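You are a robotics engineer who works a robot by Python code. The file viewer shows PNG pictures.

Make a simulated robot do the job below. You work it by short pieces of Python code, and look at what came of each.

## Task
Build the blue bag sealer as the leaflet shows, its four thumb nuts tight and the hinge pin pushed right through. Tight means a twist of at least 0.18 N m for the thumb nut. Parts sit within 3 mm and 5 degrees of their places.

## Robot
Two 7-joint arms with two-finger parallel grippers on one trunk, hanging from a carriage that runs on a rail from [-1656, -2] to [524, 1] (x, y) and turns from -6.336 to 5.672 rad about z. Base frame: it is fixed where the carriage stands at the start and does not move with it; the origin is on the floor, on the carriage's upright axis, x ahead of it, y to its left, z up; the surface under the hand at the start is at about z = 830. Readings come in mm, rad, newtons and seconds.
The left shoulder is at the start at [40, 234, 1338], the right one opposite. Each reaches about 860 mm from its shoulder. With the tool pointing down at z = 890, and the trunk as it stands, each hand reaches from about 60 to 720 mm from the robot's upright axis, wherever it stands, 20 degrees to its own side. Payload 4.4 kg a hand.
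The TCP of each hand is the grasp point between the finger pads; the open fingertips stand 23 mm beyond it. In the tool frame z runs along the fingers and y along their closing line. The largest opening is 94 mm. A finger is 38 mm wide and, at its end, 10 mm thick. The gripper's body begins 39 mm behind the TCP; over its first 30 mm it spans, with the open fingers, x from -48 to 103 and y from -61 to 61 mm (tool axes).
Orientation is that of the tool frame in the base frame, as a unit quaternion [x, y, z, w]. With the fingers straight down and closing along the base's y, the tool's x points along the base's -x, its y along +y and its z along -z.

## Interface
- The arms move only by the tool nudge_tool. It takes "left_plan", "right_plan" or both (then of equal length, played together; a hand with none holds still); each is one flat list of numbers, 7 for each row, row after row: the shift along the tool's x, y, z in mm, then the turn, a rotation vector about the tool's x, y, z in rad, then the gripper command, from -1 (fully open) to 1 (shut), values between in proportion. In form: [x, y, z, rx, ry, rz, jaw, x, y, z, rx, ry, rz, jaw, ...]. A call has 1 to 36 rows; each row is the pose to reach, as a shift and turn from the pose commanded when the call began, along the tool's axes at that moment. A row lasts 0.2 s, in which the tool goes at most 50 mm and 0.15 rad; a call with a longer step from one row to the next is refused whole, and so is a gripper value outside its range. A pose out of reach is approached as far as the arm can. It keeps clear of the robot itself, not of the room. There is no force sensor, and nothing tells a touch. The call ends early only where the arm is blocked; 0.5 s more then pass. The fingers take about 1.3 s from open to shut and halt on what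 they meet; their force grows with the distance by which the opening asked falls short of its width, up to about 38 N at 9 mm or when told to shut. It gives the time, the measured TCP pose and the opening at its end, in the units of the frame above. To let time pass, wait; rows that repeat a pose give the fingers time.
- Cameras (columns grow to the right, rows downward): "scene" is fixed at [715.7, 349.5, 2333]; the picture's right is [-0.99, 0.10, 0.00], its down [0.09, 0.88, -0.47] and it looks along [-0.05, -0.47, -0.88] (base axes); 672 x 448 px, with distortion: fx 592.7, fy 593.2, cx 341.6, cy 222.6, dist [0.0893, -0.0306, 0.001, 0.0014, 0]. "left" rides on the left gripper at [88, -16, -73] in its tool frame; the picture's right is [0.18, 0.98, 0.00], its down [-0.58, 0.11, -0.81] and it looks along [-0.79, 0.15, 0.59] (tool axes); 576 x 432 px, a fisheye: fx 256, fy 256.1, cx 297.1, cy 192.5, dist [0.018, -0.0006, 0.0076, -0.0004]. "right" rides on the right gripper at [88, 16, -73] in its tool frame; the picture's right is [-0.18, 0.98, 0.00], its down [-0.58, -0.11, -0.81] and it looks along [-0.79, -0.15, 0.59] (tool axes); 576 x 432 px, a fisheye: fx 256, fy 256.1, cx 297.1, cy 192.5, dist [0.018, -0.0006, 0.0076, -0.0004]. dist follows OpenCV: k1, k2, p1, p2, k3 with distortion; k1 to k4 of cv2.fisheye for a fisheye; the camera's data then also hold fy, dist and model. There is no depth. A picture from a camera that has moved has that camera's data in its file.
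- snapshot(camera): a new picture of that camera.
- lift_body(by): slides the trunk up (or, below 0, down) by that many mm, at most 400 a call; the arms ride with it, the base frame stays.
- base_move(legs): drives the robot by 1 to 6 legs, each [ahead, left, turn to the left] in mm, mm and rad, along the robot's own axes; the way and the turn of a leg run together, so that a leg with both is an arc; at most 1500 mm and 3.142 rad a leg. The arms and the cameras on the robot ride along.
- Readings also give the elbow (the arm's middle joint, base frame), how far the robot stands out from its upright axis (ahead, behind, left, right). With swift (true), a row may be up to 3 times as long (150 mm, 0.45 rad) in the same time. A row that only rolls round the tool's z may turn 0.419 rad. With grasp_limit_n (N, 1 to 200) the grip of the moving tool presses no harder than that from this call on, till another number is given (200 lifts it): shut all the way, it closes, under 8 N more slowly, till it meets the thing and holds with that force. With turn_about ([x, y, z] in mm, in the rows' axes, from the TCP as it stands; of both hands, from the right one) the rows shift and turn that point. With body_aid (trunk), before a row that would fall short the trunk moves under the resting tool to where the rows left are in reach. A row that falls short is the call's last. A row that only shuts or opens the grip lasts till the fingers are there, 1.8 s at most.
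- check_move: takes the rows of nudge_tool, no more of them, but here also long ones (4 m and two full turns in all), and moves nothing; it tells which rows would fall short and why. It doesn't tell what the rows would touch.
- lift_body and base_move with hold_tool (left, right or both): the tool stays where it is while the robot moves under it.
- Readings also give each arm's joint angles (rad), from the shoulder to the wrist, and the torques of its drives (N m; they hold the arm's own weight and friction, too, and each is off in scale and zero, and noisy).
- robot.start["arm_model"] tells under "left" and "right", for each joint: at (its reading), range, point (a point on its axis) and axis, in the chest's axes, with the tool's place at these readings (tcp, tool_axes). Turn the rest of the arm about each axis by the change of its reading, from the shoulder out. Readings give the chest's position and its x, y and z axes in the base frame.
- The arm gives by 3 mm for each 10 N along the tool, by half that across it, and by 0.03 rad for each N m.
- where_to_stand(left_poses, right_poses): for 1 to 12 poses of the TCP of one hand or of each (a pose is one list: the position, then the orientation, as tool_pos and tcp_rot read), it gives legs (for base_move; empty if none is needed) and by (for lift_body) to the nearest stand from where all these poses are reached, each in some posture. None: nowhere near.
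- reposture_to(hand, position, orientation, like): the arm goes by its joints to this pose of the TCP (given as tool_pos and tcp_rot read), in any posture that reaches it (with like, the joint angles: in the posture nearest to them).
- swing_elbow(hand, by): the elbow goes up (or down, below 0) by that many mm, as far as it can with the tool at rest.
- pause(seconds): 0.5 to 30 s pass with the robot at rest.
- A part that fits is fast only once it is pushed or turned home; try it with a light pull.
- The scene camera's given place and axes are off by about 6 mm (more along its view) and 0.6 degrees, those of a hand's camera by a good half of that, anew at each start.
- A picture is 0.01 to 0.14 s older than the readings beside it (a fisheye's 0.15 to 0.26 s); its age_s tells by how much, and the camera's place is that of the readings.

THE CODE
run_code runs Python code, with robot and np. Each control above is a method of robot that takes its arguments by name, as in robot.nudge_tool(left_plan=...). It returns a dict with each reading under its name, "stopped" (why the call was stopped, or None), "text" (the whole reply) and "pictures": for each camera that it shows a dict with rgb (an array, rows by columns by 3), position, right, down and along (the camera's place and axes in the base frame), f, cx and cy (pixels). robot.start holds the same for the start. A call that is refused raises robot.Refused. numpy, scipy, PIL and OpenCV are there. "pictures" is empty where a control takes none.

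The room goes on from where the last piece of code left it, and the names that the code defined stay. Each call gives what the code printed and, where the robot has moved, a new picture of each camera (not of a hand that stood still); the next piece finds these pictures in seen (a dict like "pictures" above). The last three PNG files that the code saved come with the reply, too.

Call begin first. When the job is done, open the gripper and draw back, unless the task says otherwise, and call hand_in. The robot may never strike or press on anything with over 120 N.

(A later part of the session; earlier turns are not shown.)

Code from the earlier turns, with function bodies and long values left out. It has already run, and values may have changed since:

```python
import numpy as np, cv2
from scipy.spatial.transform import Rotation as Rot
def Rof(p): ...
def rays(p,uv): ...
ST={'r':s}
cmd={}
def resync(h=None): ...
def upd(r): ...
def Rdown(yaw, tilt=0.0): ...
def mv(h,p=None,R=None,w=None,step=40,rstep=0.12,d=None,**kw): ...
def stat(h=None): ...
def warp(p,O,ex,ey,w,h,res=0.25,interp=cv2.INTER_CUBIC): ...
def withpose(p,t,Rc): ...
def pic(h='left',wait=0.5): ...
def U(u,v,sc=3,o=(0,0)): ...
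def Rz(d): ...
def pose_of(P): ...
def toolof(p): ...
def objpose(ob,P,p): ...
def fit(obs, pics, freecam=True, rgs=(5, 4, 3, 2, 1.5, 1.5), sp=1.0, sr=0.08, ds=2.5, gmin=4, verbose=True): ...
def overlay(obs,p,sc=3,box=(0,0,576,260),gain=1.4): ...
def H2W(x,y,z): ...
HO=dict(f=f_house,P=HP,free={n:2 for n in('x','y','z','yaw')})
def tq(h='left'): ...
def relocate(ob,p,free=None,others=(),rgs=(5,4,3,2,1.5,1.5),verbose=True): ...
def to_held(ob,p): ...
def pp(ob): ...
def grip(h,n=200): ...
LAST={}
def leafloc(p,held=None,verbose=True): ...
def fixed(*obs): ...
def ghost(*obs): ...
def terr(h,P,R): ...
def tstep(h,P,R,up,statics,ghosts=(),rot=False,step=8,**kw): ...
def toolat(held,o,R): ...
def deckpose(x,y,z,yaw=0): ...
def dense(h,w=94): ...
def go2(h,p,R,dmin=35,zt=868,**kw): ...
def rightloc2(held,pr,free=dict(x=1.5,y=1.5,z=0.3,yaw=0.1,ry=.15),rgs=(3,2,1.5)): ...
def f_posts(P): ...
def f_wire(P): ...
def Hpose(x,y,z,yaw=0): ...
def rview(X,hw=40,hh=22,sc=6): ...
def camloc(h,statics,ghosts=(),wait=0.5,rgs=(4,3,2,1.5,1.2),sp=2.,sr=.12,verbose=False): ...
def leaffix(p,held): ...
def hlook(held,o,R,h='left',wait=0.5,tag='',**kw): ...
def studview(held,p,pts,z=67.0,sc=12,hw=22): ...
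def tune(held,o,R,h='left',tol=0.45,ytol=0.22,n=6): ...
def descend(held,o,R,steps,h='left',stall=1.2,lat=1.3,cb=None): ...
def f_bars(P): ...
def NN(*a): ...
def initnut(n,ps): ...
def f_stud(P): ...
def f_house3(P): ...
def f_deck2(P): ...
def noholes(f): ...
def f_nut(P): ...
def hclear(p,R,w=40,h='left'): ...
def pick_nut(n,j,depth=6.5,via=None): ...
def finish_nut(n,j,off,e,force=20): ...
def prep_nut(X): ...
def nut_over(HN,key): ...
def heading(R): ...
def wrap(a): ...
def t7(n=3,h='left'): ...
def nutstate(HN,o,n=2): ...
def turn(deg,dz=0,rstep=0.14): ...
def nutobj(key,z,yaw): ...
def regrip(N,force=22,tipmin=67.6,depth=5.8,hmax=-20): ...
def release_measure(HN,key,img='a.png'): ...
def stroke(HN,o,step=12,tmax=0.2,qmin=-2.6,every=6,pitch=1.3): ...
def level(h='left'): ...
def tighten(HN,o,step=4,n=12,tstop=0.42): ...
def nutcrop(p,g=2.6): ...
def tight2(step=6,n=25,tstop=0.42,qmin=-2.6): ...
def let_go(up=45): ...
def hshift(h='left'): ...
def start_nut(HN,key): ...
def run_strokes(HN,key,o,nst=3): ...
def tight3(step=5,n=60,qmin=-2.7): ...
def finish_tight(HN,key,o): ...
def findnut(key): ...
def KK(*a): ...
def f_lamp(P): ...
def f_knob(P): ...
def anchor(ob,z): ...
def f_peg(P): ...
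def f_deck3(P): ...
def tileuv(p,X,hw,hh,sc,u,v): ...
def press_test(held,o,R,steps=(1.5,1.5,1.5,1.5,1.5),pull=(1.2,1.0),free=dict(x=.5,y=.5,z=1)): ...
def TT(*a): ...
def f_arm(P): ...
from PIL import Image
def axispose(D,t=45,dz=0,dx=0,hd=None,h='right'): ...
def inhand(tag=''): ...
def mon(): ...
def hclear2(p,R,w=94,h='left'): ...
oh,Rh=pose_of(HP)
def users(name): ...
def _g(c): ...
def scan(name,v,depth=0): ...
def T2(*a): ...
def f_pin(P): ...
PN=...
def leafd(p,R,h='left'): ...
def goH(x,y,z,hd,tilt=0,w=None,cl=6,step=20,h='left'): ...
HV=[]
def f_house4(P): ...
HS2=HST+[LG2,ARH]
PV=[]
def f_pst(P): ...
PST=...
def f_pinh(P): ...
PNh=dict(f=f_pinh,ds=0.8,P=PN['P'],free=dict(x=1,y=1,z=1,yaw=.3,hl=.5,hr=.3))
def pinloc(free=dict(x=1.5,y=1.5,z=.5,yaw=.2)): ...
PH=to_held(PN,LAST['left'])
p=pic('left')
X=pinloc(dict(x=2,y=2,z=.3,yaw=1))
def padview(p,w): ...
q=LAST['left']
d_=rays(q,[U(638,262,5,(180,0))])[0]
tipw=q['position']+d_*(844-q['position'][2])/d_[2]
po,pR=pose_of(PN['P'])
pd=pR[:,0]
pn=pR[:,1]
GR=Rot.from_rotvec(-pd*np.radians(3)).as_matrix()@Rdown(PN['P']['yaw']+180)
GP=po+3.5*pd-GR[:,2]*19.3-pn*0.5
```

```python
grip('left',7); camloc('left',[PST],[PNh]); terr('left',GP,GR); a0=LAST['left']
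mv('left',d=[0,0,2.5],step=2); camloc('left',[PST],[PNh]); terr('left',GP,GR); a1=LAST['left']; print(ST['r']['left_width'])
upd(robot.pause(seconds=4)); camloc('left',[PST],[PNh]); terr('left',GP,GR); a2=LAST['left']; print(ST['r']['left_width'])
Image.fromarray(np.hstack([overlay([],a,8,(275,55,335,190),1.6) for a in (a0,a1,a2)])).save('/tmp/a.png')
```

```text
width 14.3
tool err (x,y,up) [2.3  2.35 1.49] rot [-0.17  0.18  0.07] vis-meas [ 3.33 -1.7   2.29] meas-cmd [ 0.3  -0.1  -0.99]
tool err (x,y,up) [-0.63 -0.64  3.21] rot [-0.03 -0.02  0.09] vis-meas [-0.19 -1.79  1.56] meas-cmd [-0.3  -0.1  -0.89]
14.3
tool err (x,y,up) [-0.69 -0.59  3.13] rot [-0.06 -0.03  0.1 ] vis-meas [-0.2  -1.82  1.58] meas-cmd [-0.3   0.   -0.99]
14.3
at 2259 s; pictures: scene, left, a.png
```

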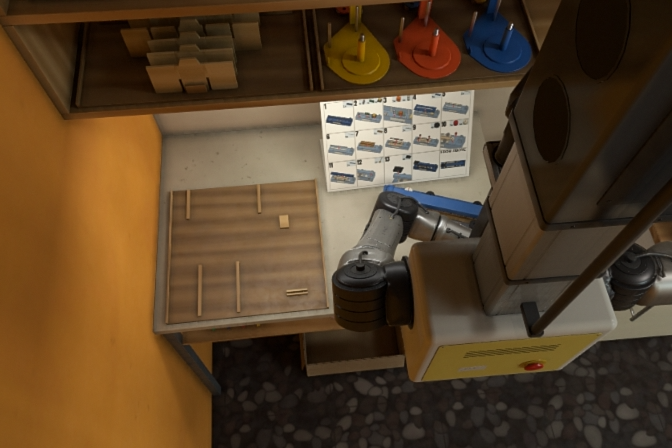

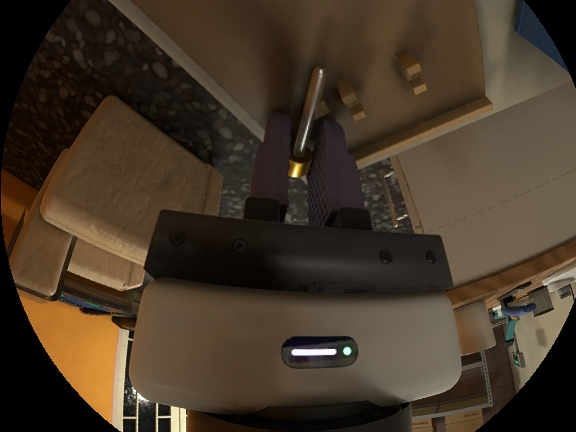

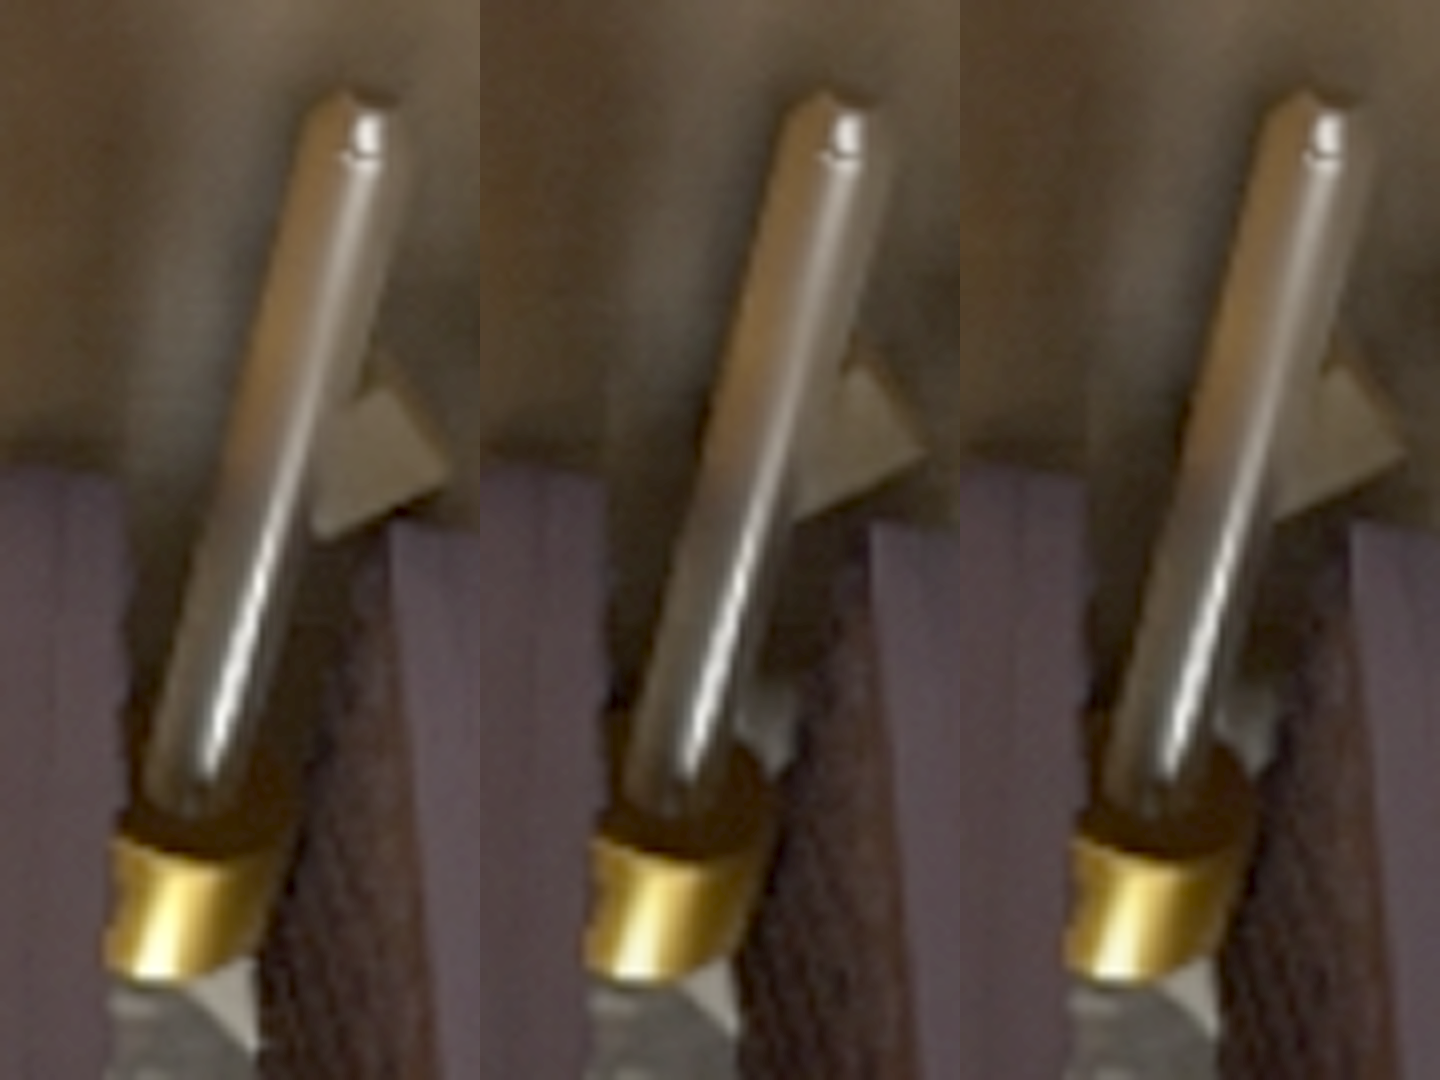

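```python
PH=dict(f=f_pin,ds=1.0,held=True,P={**PN['P'],'x':-3.2,'y':0.5,'z':-20.3,'yaw':0,'rx':0,'ry':0})
mv('left',d=[0,0,15],step=3); a3=pic('left'); print(ST['r']['left_width'])
mv('left',(275,-255,882),Rdown(-210),step=10,rstep=0.06); a4=pic('left',1.0); print(ST['r']['left_width'])
Image.fromarray(np.hstack([overlay([PH],a,8,(275,55,335,190),1.6) for a in (a2,a3,a4)])).save('/tmp/a.png')
```

```text
14.3
14.3
at 2264 s; pictures: scene, left, a.png
```

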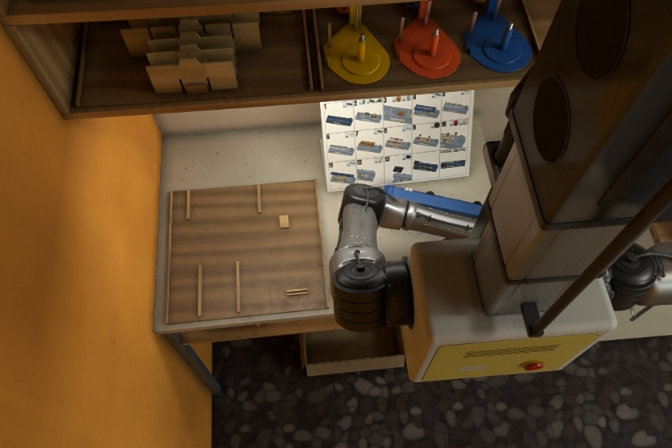

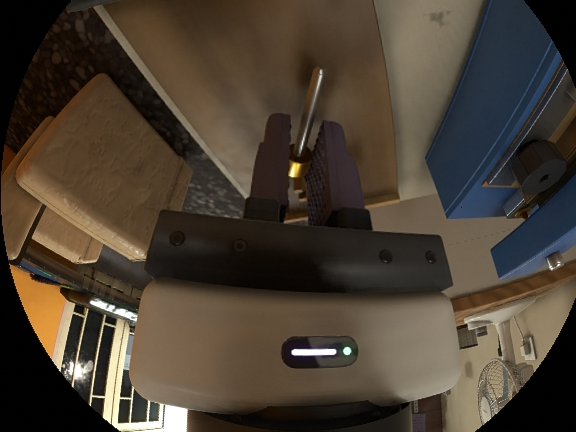

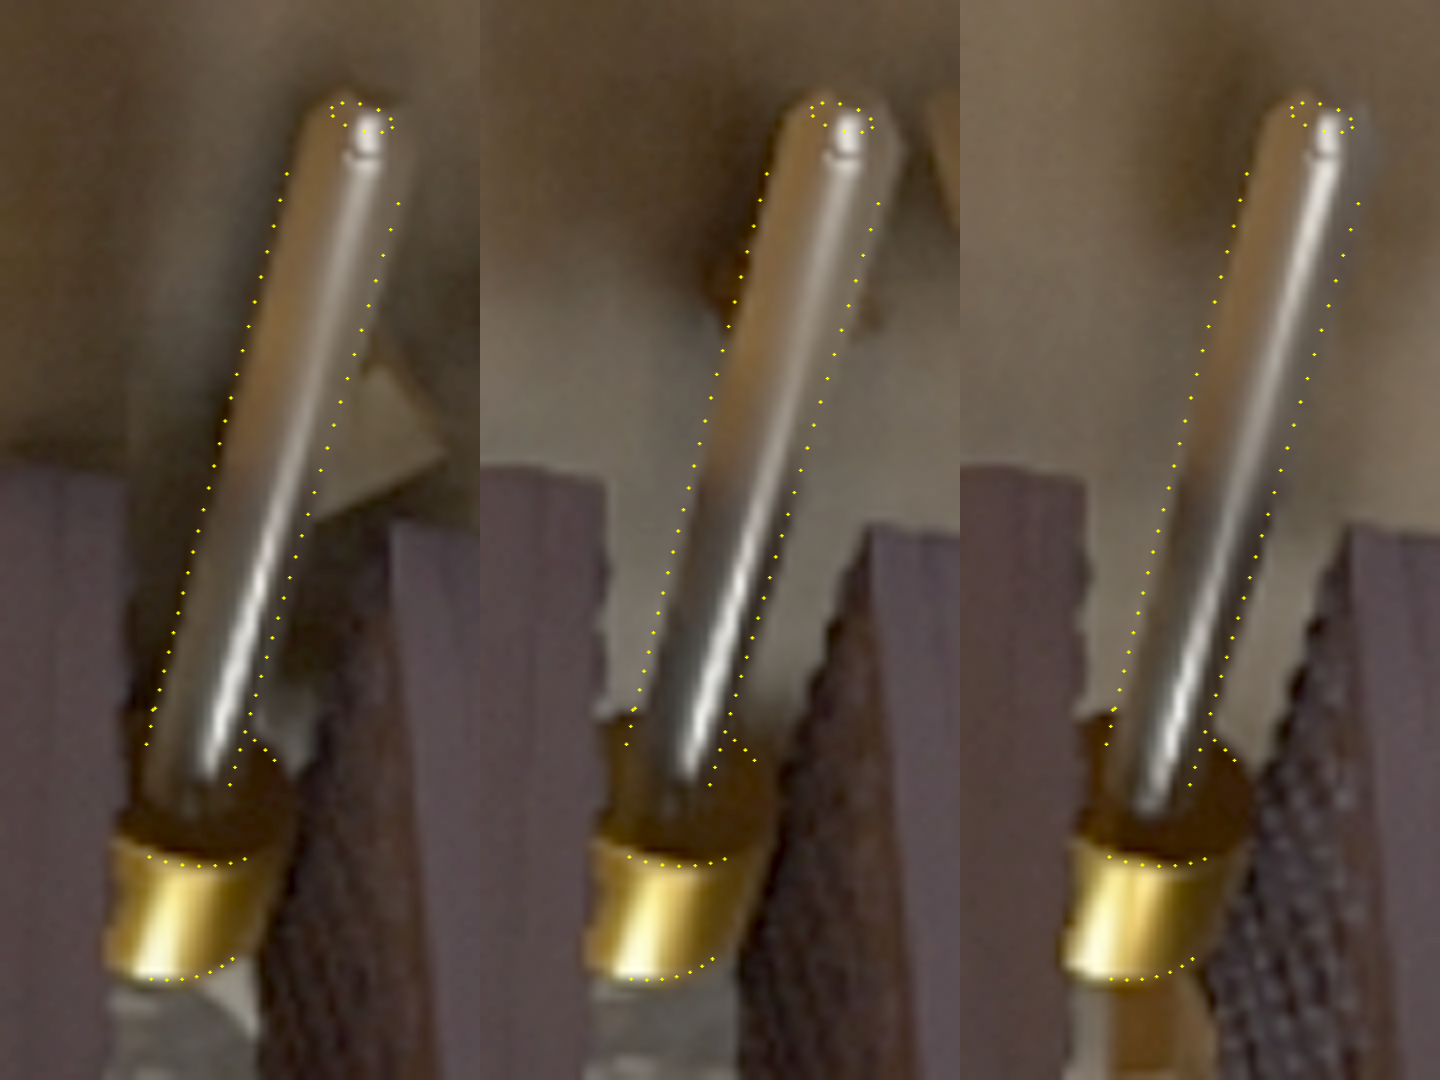

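```python
r=mv('left',(300,-265,960),Rdown(-205),step=15); assert not r['stopped']
r=mv('left',(400,-350,985),Rdown(-170),step=20,rstep=0.08); assert not r['stopped']
goH(174,-85,150,-90,0,step=18); resync('left')
goH(174,-80,125,-90,0,step=10)
p=pic('left',0.8); print(ST['r']['left_width'])
X=dict(PH,P=dict(PH['P'])); relocate(X,p,dict(x=.5,y=.7,yaw=1,sr=.2),rgs=(2,1.5,1.2))
Image.fromarray(np.hstack([overlay([],p,8,(275,55,335,190),1.6),overlay([X],p,8,(275,55,335,190),1.6)])).save('/tmp/a.png'); stat('left')
```

```text
14.3
fit n=113 med=0.16 x=-3.24(0.12) y=0.03(0.08) yaw=0.12(0.16) sr=2.90(0.03)
left p [ 457.2 -551.5  957.7] dp [-1.56  1.04 -1.22] drot(deg,base) [ 0.08 -0.51  0.11] w 14.3 q [1.06, 0.34, -1.32, 1.43, 1.08, -1.58, 0.7] elb [720.7, -363.5, 1136.0]
at 2272 s; pictures: scene, left, a.png
```

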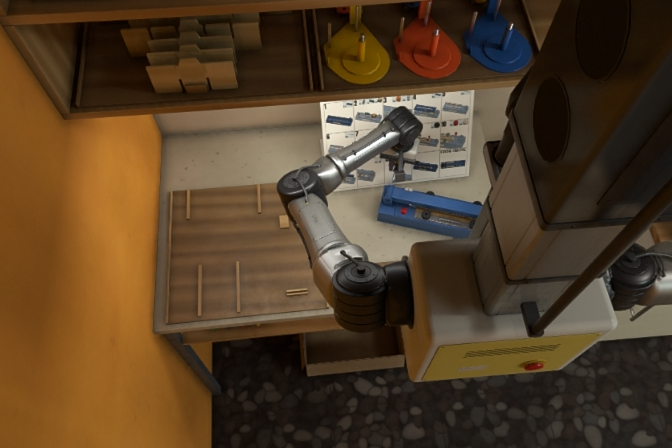

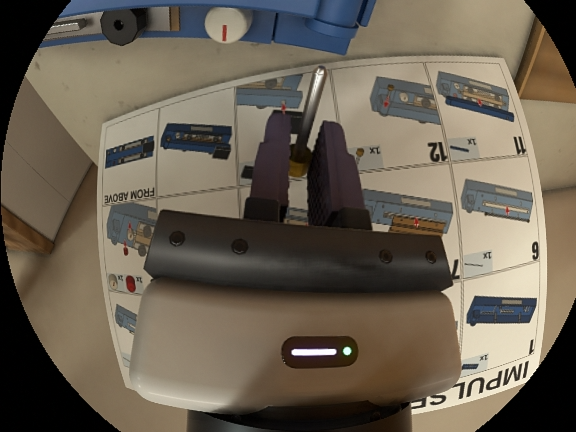

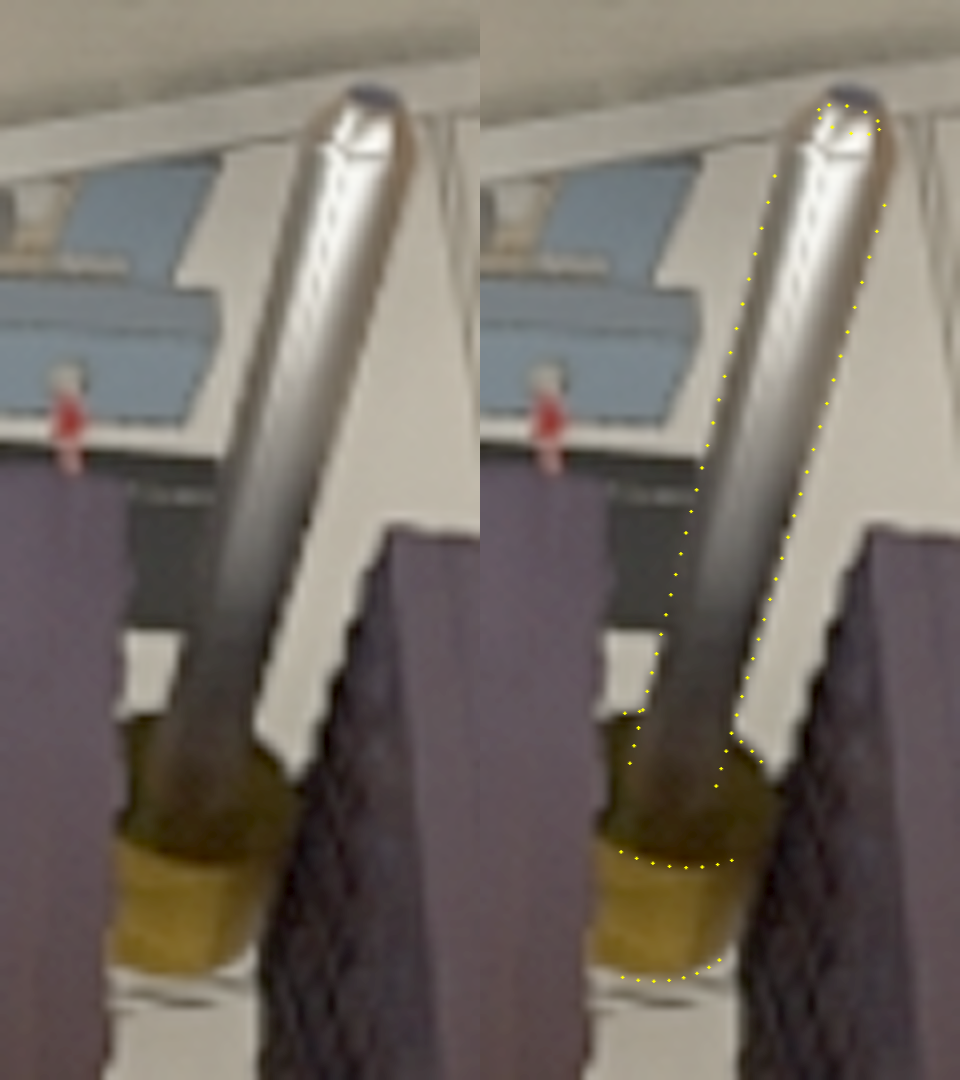

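```python
PH['P'].update(X['P']); PH['P'].update(sl=49.7,tl=3.0,tr=1.7)
HX,HZ,HY=174.26,83.88,-21.67
LOFF=np.array([0.5,1.2,-0.2])
def tipH(q):
    a,Ra=objpose(PH,PH['P'],q); t=Rh.T@(a+Ra[:,0]*PH['P']['sl']-oh)-[HX,HY,HZ]; d=Rh.T@Ra[:,0]
    return t,np.degrees([d[0],d[2]])
def plook(tag='',wait=0.5,show=True):
    p=pic('left',wait)
    try:
        ql=leafloc(p,PH,False); ql=withpose(ql,ql['position']-Rh@LOFF,Rof(ql))
    except Exception as ex: ql=p; print('no leaf')
    q=fit(fixed(*HS2)+ghost(PH),[ql],freecam=True,rgs=(3,2,1.5,1.2),sp=0.7,sr=.06,verbose=False)[0]; LAST['left']=q; LAST['leaf']=ql
    t,d=tipH(q); print(tag,'tip',t,'dir',d,'| leaf',tipH(ql)[0],'| raw',tipH(p)[0],'| v-c',Rh.T@(toolof(q)[0]-cmd['left'][0]),'w',ST['r']['left_width'])
    return t,d
def pshow(f='/tmp/a.png'):
    q=LAST['left']; Image.fromarray(np.hstack([overlay([],q,7,(250,0,360,185),1.6),overlay(HS2+[PH],q,7,(250,0,360,185),1.6)])).save(f)
t,d=plook('start')
Rw=Rh@Rz(90)
P_,R_=toolat(PH,H2W(HX,HY-5-49.7,HZ),Rw); t0,Rt0=toolof(LAST['left'])
print(hclear2(P_,R_,15),leafd(P_,R_))
r=mv('left',cmd['left'][0]+P_-t0+[0,0,6],R_@Rt0.T@cmd['left'][1],step=6); t,d=plook('1')
r=mv('left',d=Rh@(np.array([0,-4,0])-t),step=3); t,d=plook('2'); pshow()
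```

```text
start tip [ -2.75 -11.33  20.56] dir [-0.18  0.33] | leaf [ -2.77 -11.53  20.3 ] | raw [ -1.95 -10.94  19.85] | v-c [-2.49  0.42 -0.53] w 14.3
[32.1 30.3 37.6 79.  28.  81.2] 20.6
1 tip [-0.14 -5.47  6.68] dir [-0.14  0.29] | leaf [-0.03 -5.66  6.73] | raw [-0.11 -5.31  6.73] | v-c [-2.54 -0.15 -0.09] w 14.3
2 tip [ 0.16 -3.24  0.21] dir [-0.11  0.26] | leaf [ 0.52 -3.36  0.32] | raw [ 1.39 -3.55  0.74] | v-c [-2.36  0.62  0.15] w 14.3
at 2275 s; pictures: scene, left, a.png
```

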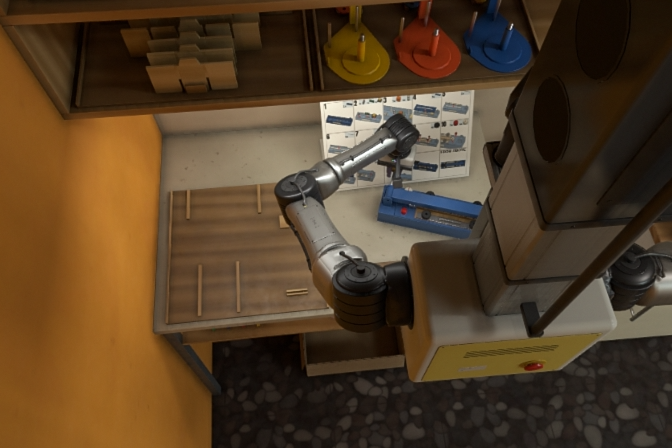

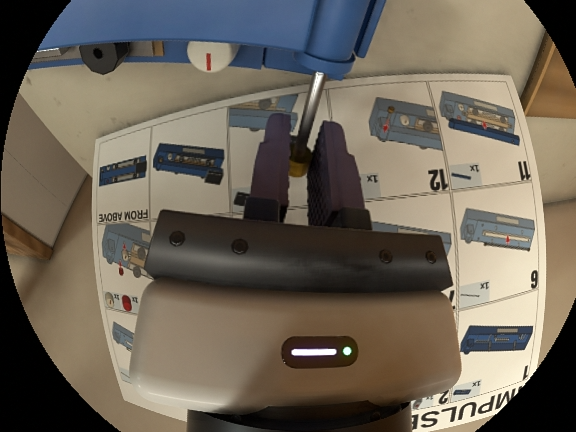

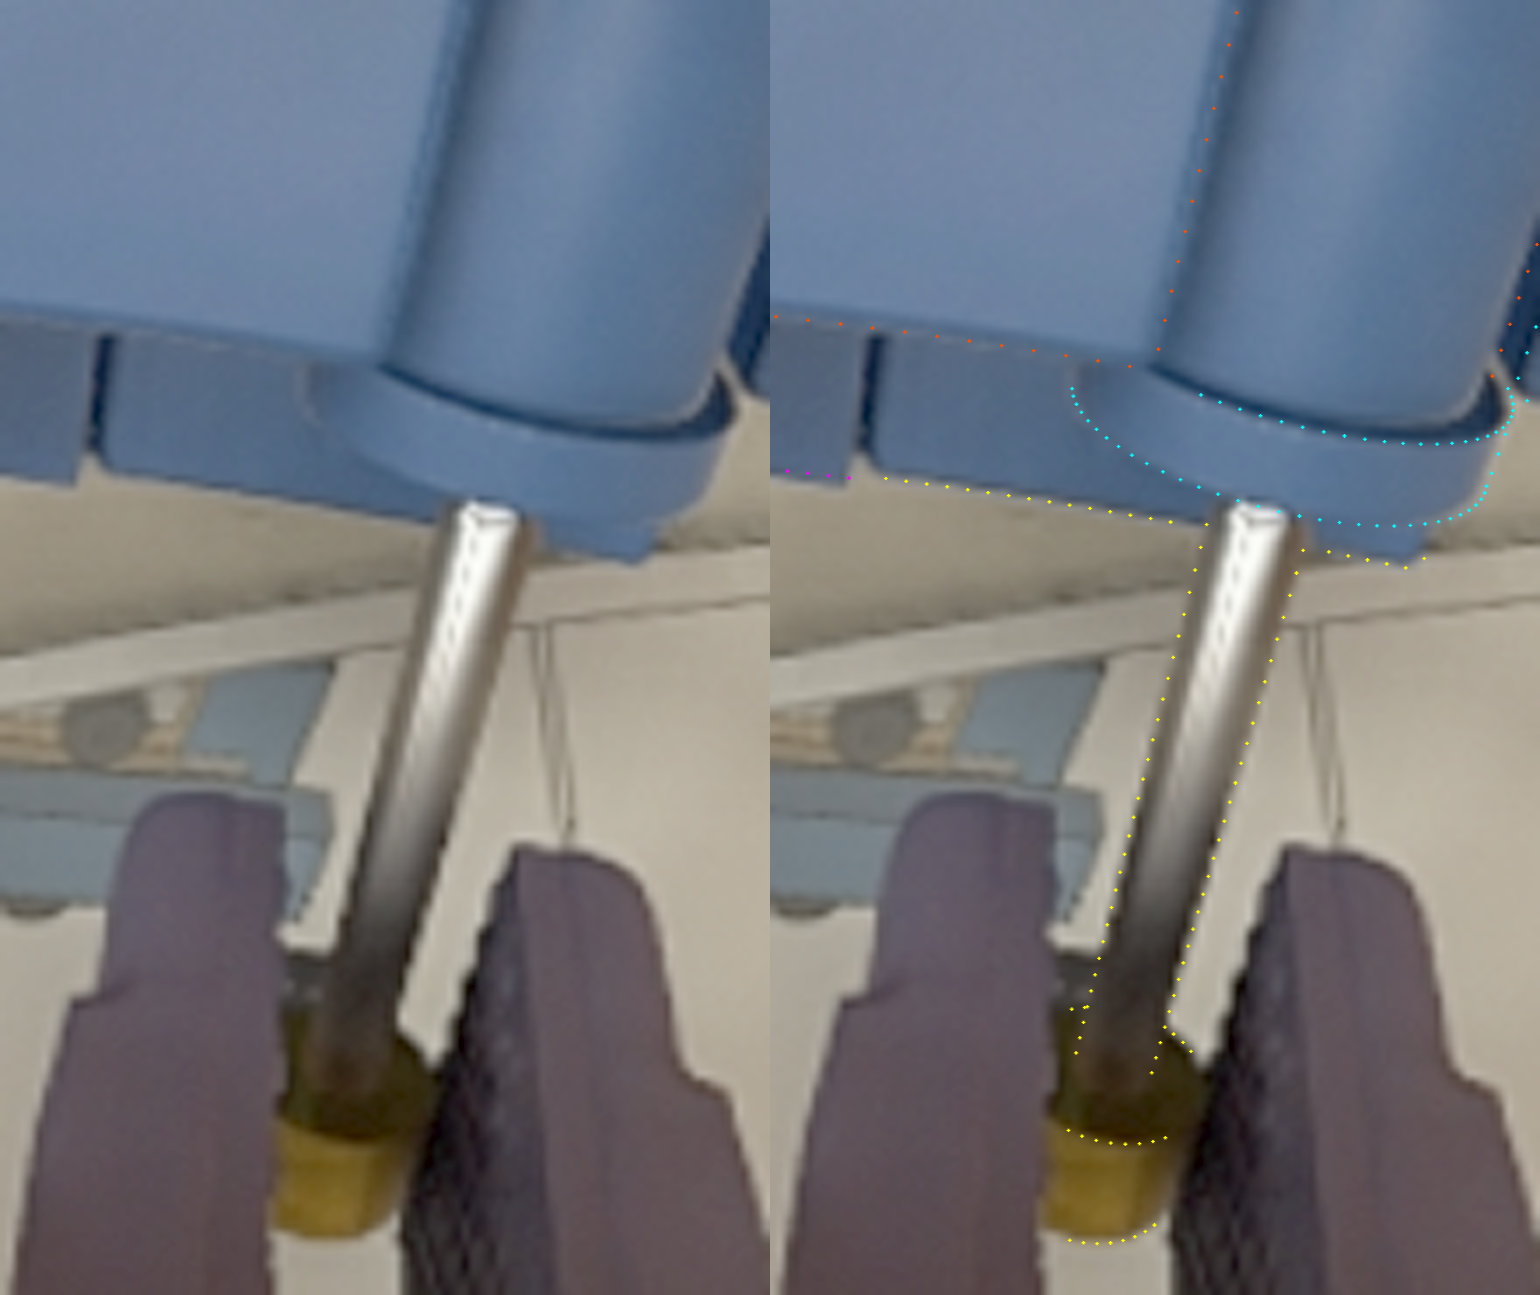

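```python
def slip():
    X=dict(PH,P=dict(PH['P'])); relocate(X,LAST['left'],dict(x=1,y=.3,yaw=1.5),others=HS2,rgs=(2.5,1.5,1.2),verbose=False)
    s=np.array([X['P'][k]-PH['P'][k] for k in('x','y','yaw')]); print('      slip',s); return s
def feed(steps,corr=0.5):
    t,d=tipH(LAST['left']); y0=(Rh.T@cmd['left'][0])[1]-t[1]
    for dy in steps:
        c=np.array([-t[0]*corr if abs(t[0])>.3 else 0,dy,-t[2]*corr if abs(t[2])>.3 else 0])
        r=mv('left',d=Rh@c,step=2); t,d=plook('f'); s=slip(); lag=(Rh.T@cmd['left'][0])[1]-y0-t[1]
        if r['stopped'] or lag>2.0 or abs(s[0])>0.6 or abs(s[2])>2: print('halt; lag',lag); break
    return t
t=feed([1.5,1.5,1.5,1.5,1.5,1.5]); pshow()
```

```text
f tip [ 0.46 -1.47  0.12] dir [-0.14  0.28] | leaf [ 0.73 -1.58  0.26] | raw [ 1.07 -1.41  0.18] | v-c [-2.05  0.88  0.04] w 14.3
      slip [ 0.2  -0.02 -0.  ]
f tip [ 0.35 -0.51 -0.16] dir [-0.13  0.23] | leaf [ 0.58 -0.64 -0.21] | raw [ 1.84  0.45 -1.1 ] | v-c [-1.91  0.36 -0.2 ] w 14.3
      slip [ 0.2  -0.01 -0.01]
f tip [-0.05  1.58 -0.29] dir [-0.18  0.27] | leaf [ 0.22  1.36 -0.28] | raw [1.33 1.26 0.24] | v-c [-2.1   0.94 -0.35] w 14.3
      slip [ 0.18  0.   -0.07]
f tip [ 0.44  3.07 -0.29] dir [-0.17  0.24] | leaf [ 0.73  2.89 -0.34] | raw [1.32 3.37 0.27] | v-c [-1.62  0.93 -0.34] w 14.3
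      slip [ 0.21 -0.   -0.04]
f tip [-0.06  4.33 -0.38] dir [-0.16  0.23] | leaf [ 0.15  4.06 -0.54] | raw [ 0.81  3.93 -0.74] | v-c [-1.9   0.7  -0.42] w 14.3
      slip [ 0.21 -0.03  0.02]
f tip [-0.28  5.38 -0.47] dir [-0.16  0.26] | leaf [ 0.08  5.19 -0.45] | raw [ 0.71  4.94 -0.58] | v-c [-2.13  0.24 -0.71] w 14.3
      slip [ 0.18 -0.04  0.04]
at 2281 s; pictures: scene, left, a.png
```

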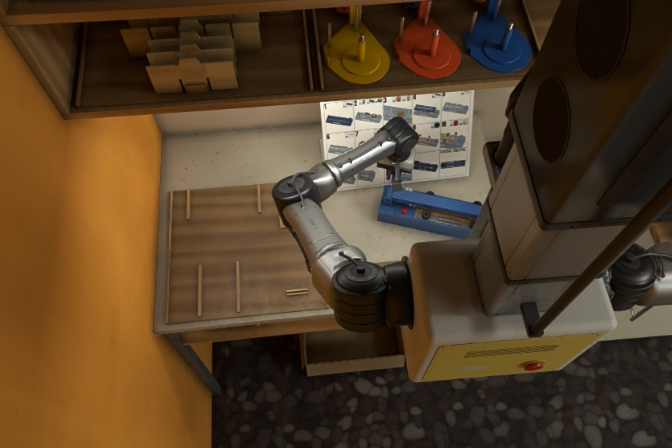

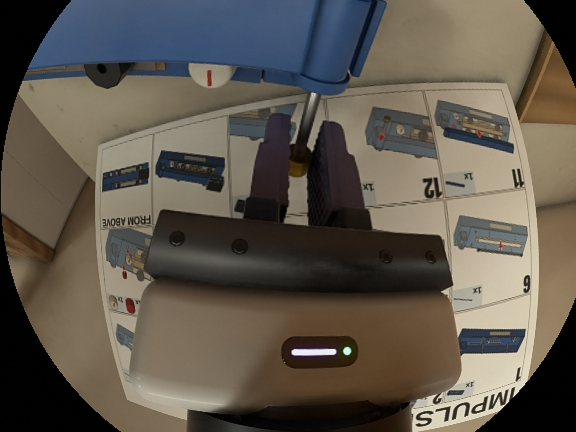

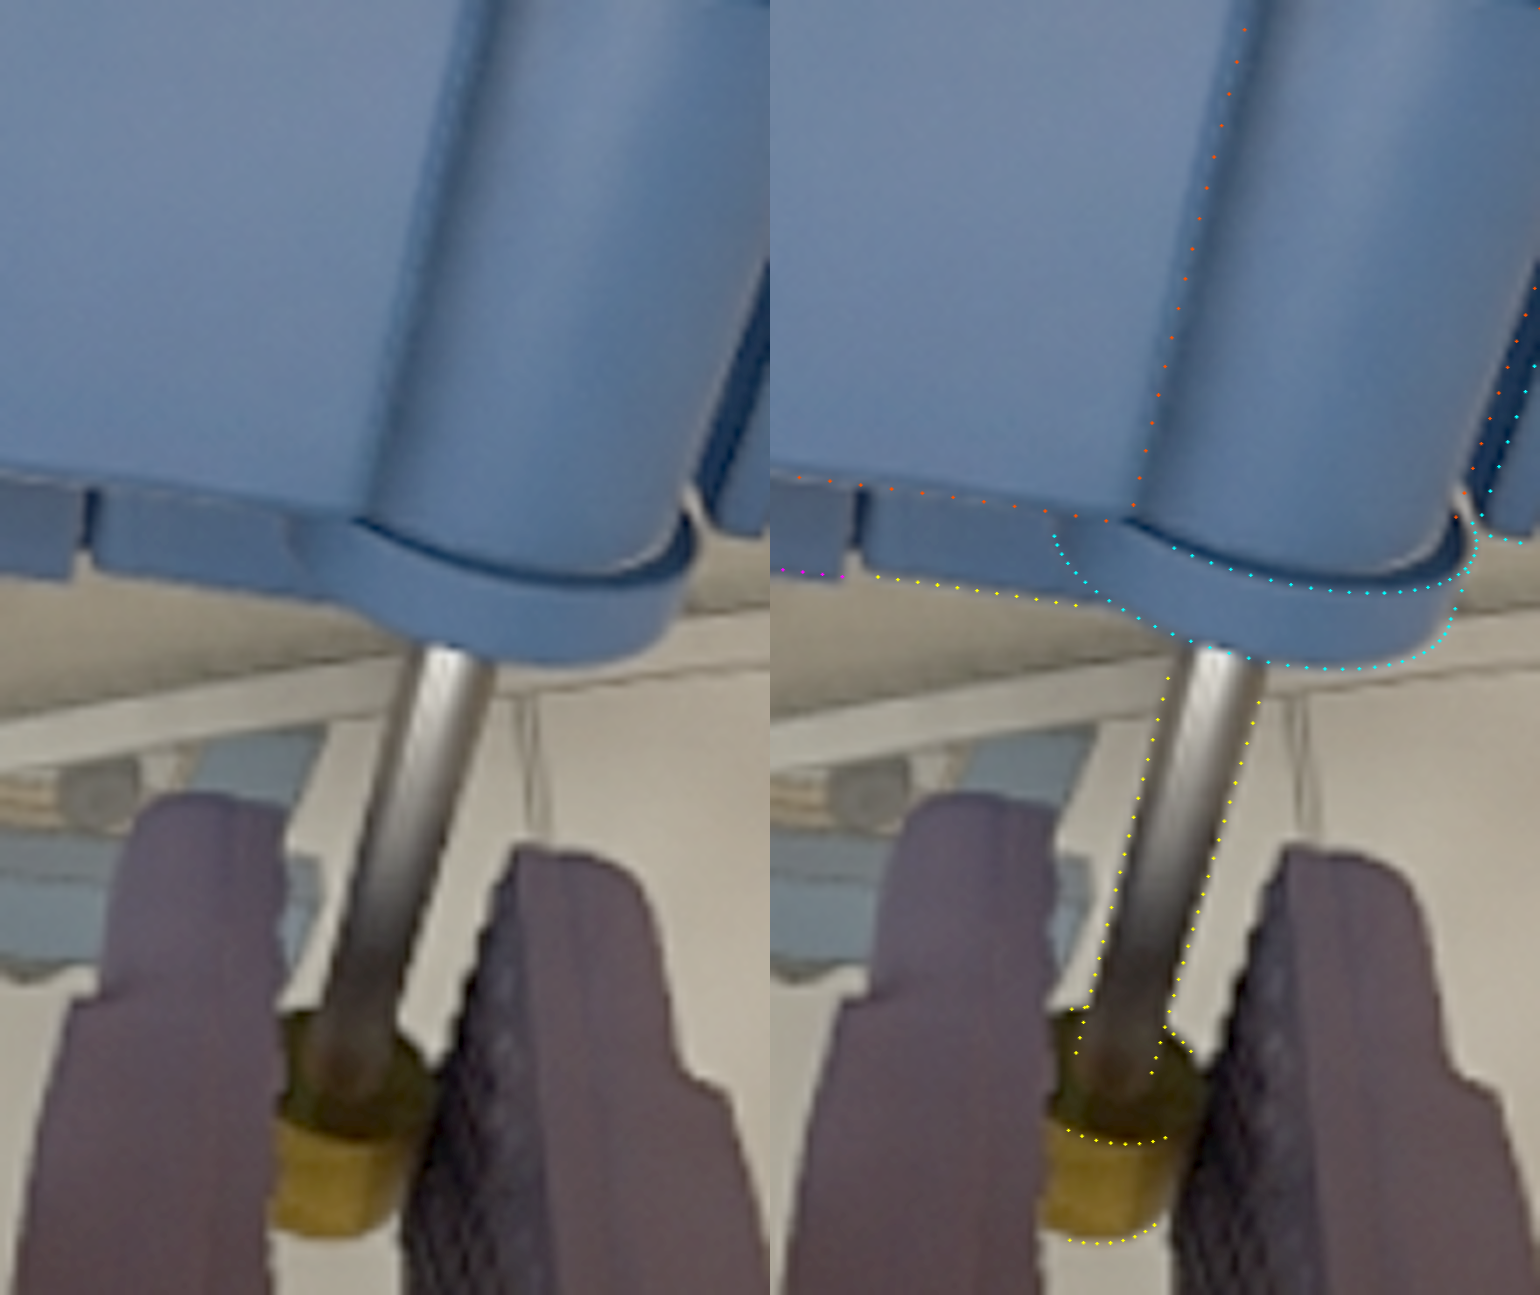

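```python
t=feed([1.5,1.5,2,3,3,3,3,3]); pshow()
```

```text
f tip [ 0.1   6.78 -0.55] dir [-0.26  0.25] | leaf [ 0.29  6.71 -0.57] | raw [ 1.03  6.11 -0.73] | v-c [-1.66  0.14 -1.03] w 14.3
      slip [ 0.16 -0.04  0.1 ]
f tip [-0.39  8.75 -0.01] dir [-0.28  0.33] | leaf [-0.16  8.79  0.04] | raw [0.53 9.07 0.24] | v-c [-2.13  0.58 -0.83] w 14.3
      slip [ 0.18 -0.04  0.15]
f tip [-0.09 11.18 -0.24] dir [-0.26  0.27] | leaf [ 0.03 11.19 -0.31] | raw [ 0.26 11.33 -0.29] | v-c [-2.01  1.03 -1.01] w 14.3
      slip [ 0.19 -0.06  0.22]
f tip [-0.67 13.57  0.14] dir [-0.11  0.23] | leaf [-0.57 13.1  -0.37] | raw [ 0.58 13.22 -0.18] | v-c [-2.76  0.44 -0.59] w 14.3
      slip [ 0.18 -0.05  0.16]
f tip [-0.41 16.19  0.18] dir [-0.18  0.31] | leaf [-0.19 15.89 -0.06] | raw [ 1.66 15.96  0.26] | v-c [-2.76  0.03 -0.62] w 14.3
      slip [ 0.19 -0.03  0.07]
f tip [ 0.03 18.89  0.28] dir [-0.3   0.29] | leaf [ 0.31 18.51 -0.26] | raw [ 0.8  19.21 -0.21] | v-c [-2.39 -0.26 -0.5 ] w 14.3
      slip [ 0.24 -0.    0.2 ]
f tip [ 0.37 22.27 -0.17] dir [-0.12  0.22] | leaf [ 0.58 21.92 -0.44] | raw [ 1.17 22.25 -0.88] | v-c [-2.22  0.14 -0.89] w 14.3
      slip [ 0.27 -0.01  0.42]
f tip [ 0.47 25.66 -0.57] dir [-0.32  0.22] | leaf [ 0.36 25.67 -0.71] | raw [ 1.62 25.91 -0.78] | v-c [-1.76  0.53 -1.29] w 14.3
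      slip [ 0.27 -0.03  0.12]
at 2291 s; pictures: scene, left, a.png
```

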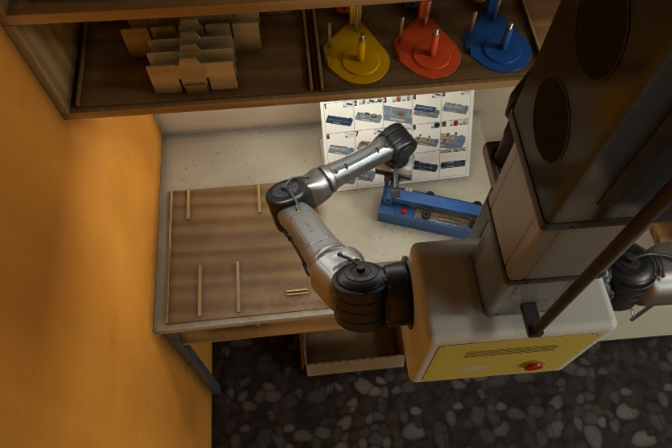

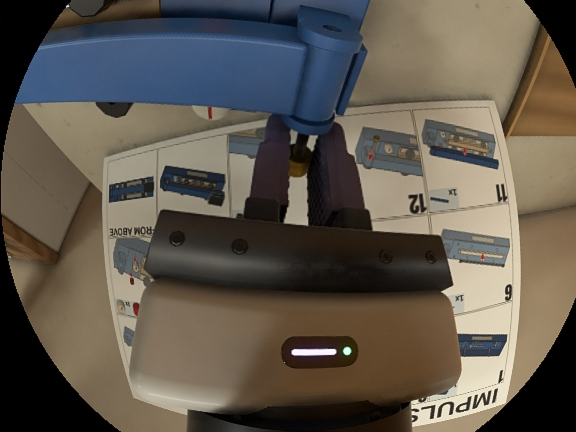

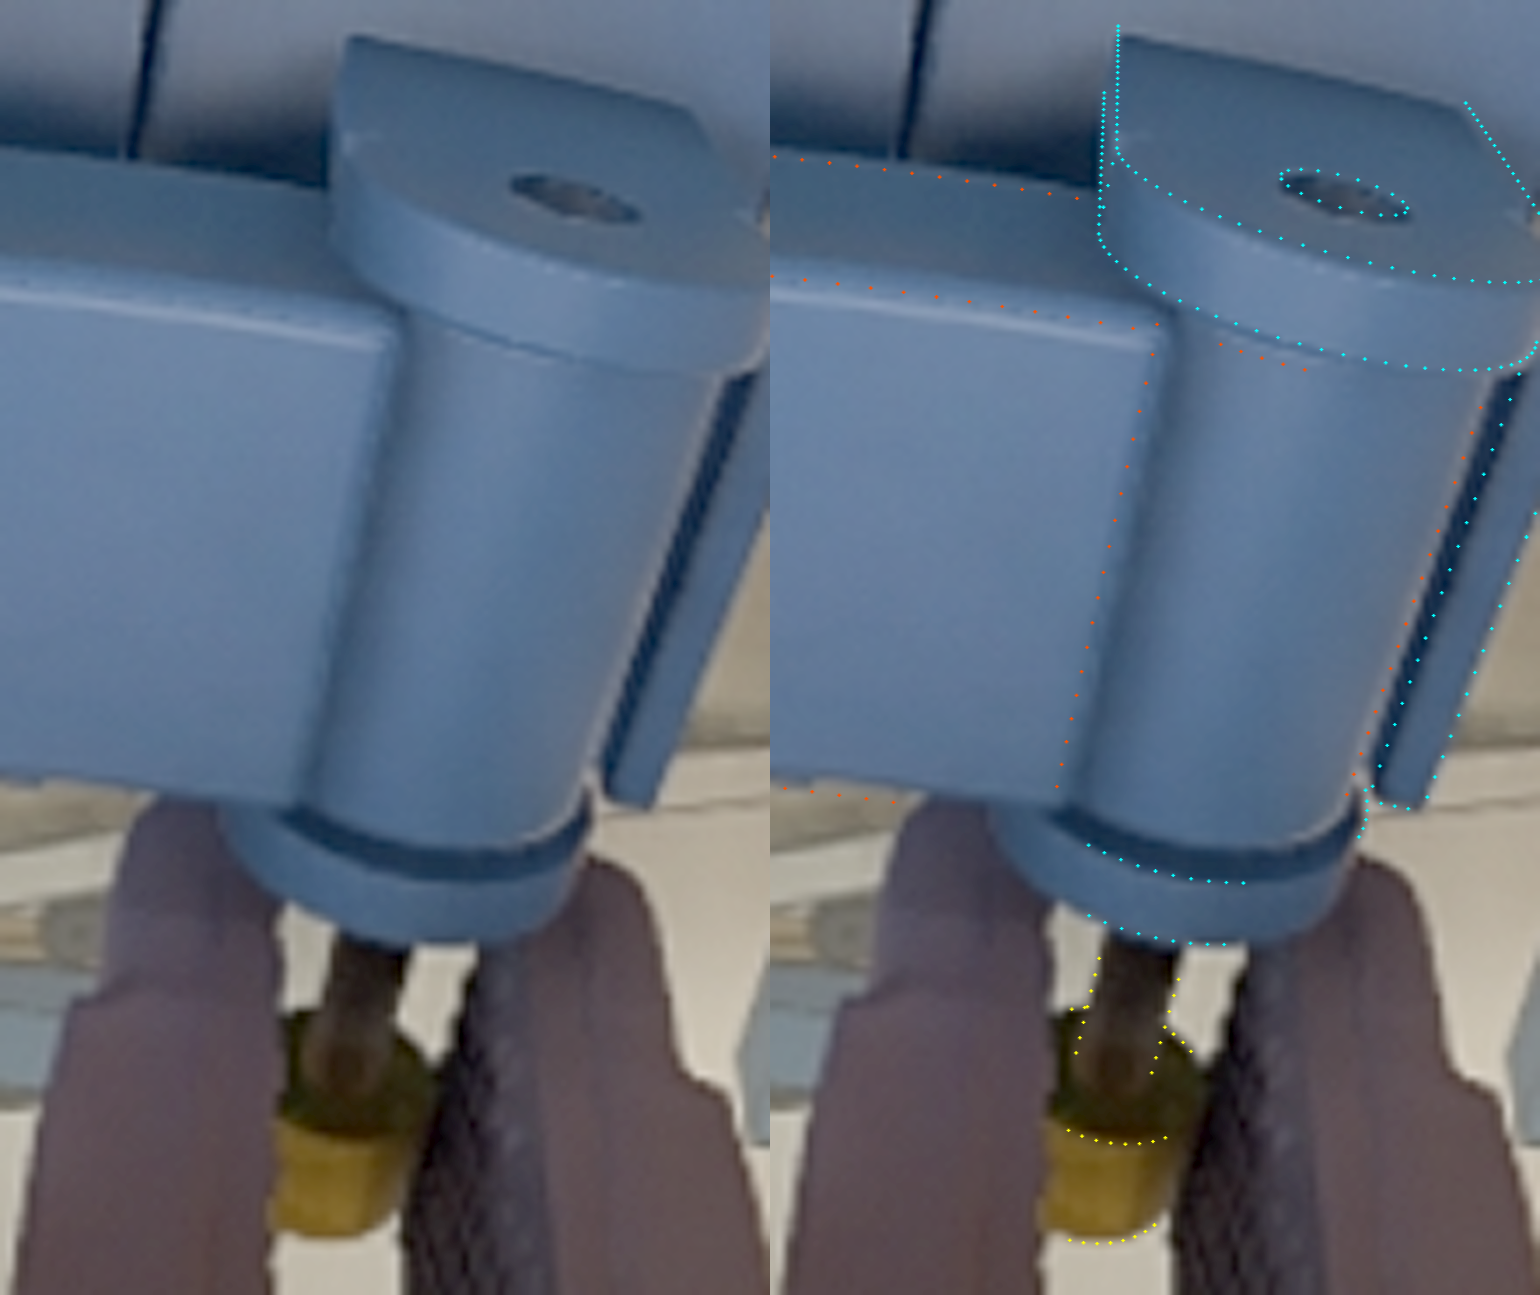

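```python
a,Ra=objpose(PH,PH['P'],LAST['left']); aH=Rh.T@(a-oh); print(aH)
PNH=dict(f=f_pin,ds=1.0,on=HO,free={},P={**PH['P'],'x':HX,'y':aH[1],'z':HZ,'yaw':90,'rx':0,'ry':0})
mv('left',w=26); upd(robot.pause(seconds=0.8))
mv('left',d=Rh@np.array([0,-3,0]),step=2); mv('left',d=[0,0,22],step=5)
def klook(tag='',wait=0.5):
    p=pic('left',wait)
    try:
        ql=leafloc(p,None,False); ql=withpose(ql,ql['position']-Rh@LOFF,Rof(ql))
    except Exception as ex: ql=p; print('no leaf')
    q=fit(fixed(*HS2)+ghost(PNH),[ql],freecam=True,rgs=(3,2,1.5,1.2),sp=1.0,sr=.1,verbose=False)[0]; LAST['left']=q
    t=Rh.T@(toolof(q)[0]-oh); print(tag,'TCP(H)',t,'| housing shift',Rh.T@(toolof(ql)[0]-toolof(q)[0]),'| v-c',Rh.T@(toolof(q)[0]-cmd['left'][0]),'tq',tq()[:4]); return t
t=klook('up'); relocate(PNH,LAST['left'],dict(y=1,x=.3,z=.3),others=HS2,rgs=(3,2,1.5))
q=LAST['left']; Image.fromarray(np.hstack([overlay([],q,7,(250,0,360,185),1.6),overlay(HS2+[PNH],q,7,(250,0,360,185),1.6)])).save('/tmp/a.png')
```

```text
[175.01 -45.71  83.12]
up TCP(H) [175.58 -45.78 126.16] | housing shift [ 0.04 -0.02 -0.05] | v-c [-1.27  0.3  -0.57] tq [22.41  0.22  9.2   4.31]
fit n=142 med=0.31 y=-43.86(0.23) x=174.63(0.06) z=83.78(0.27)
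at 2295 s; pictures: scene, left, a.png
```

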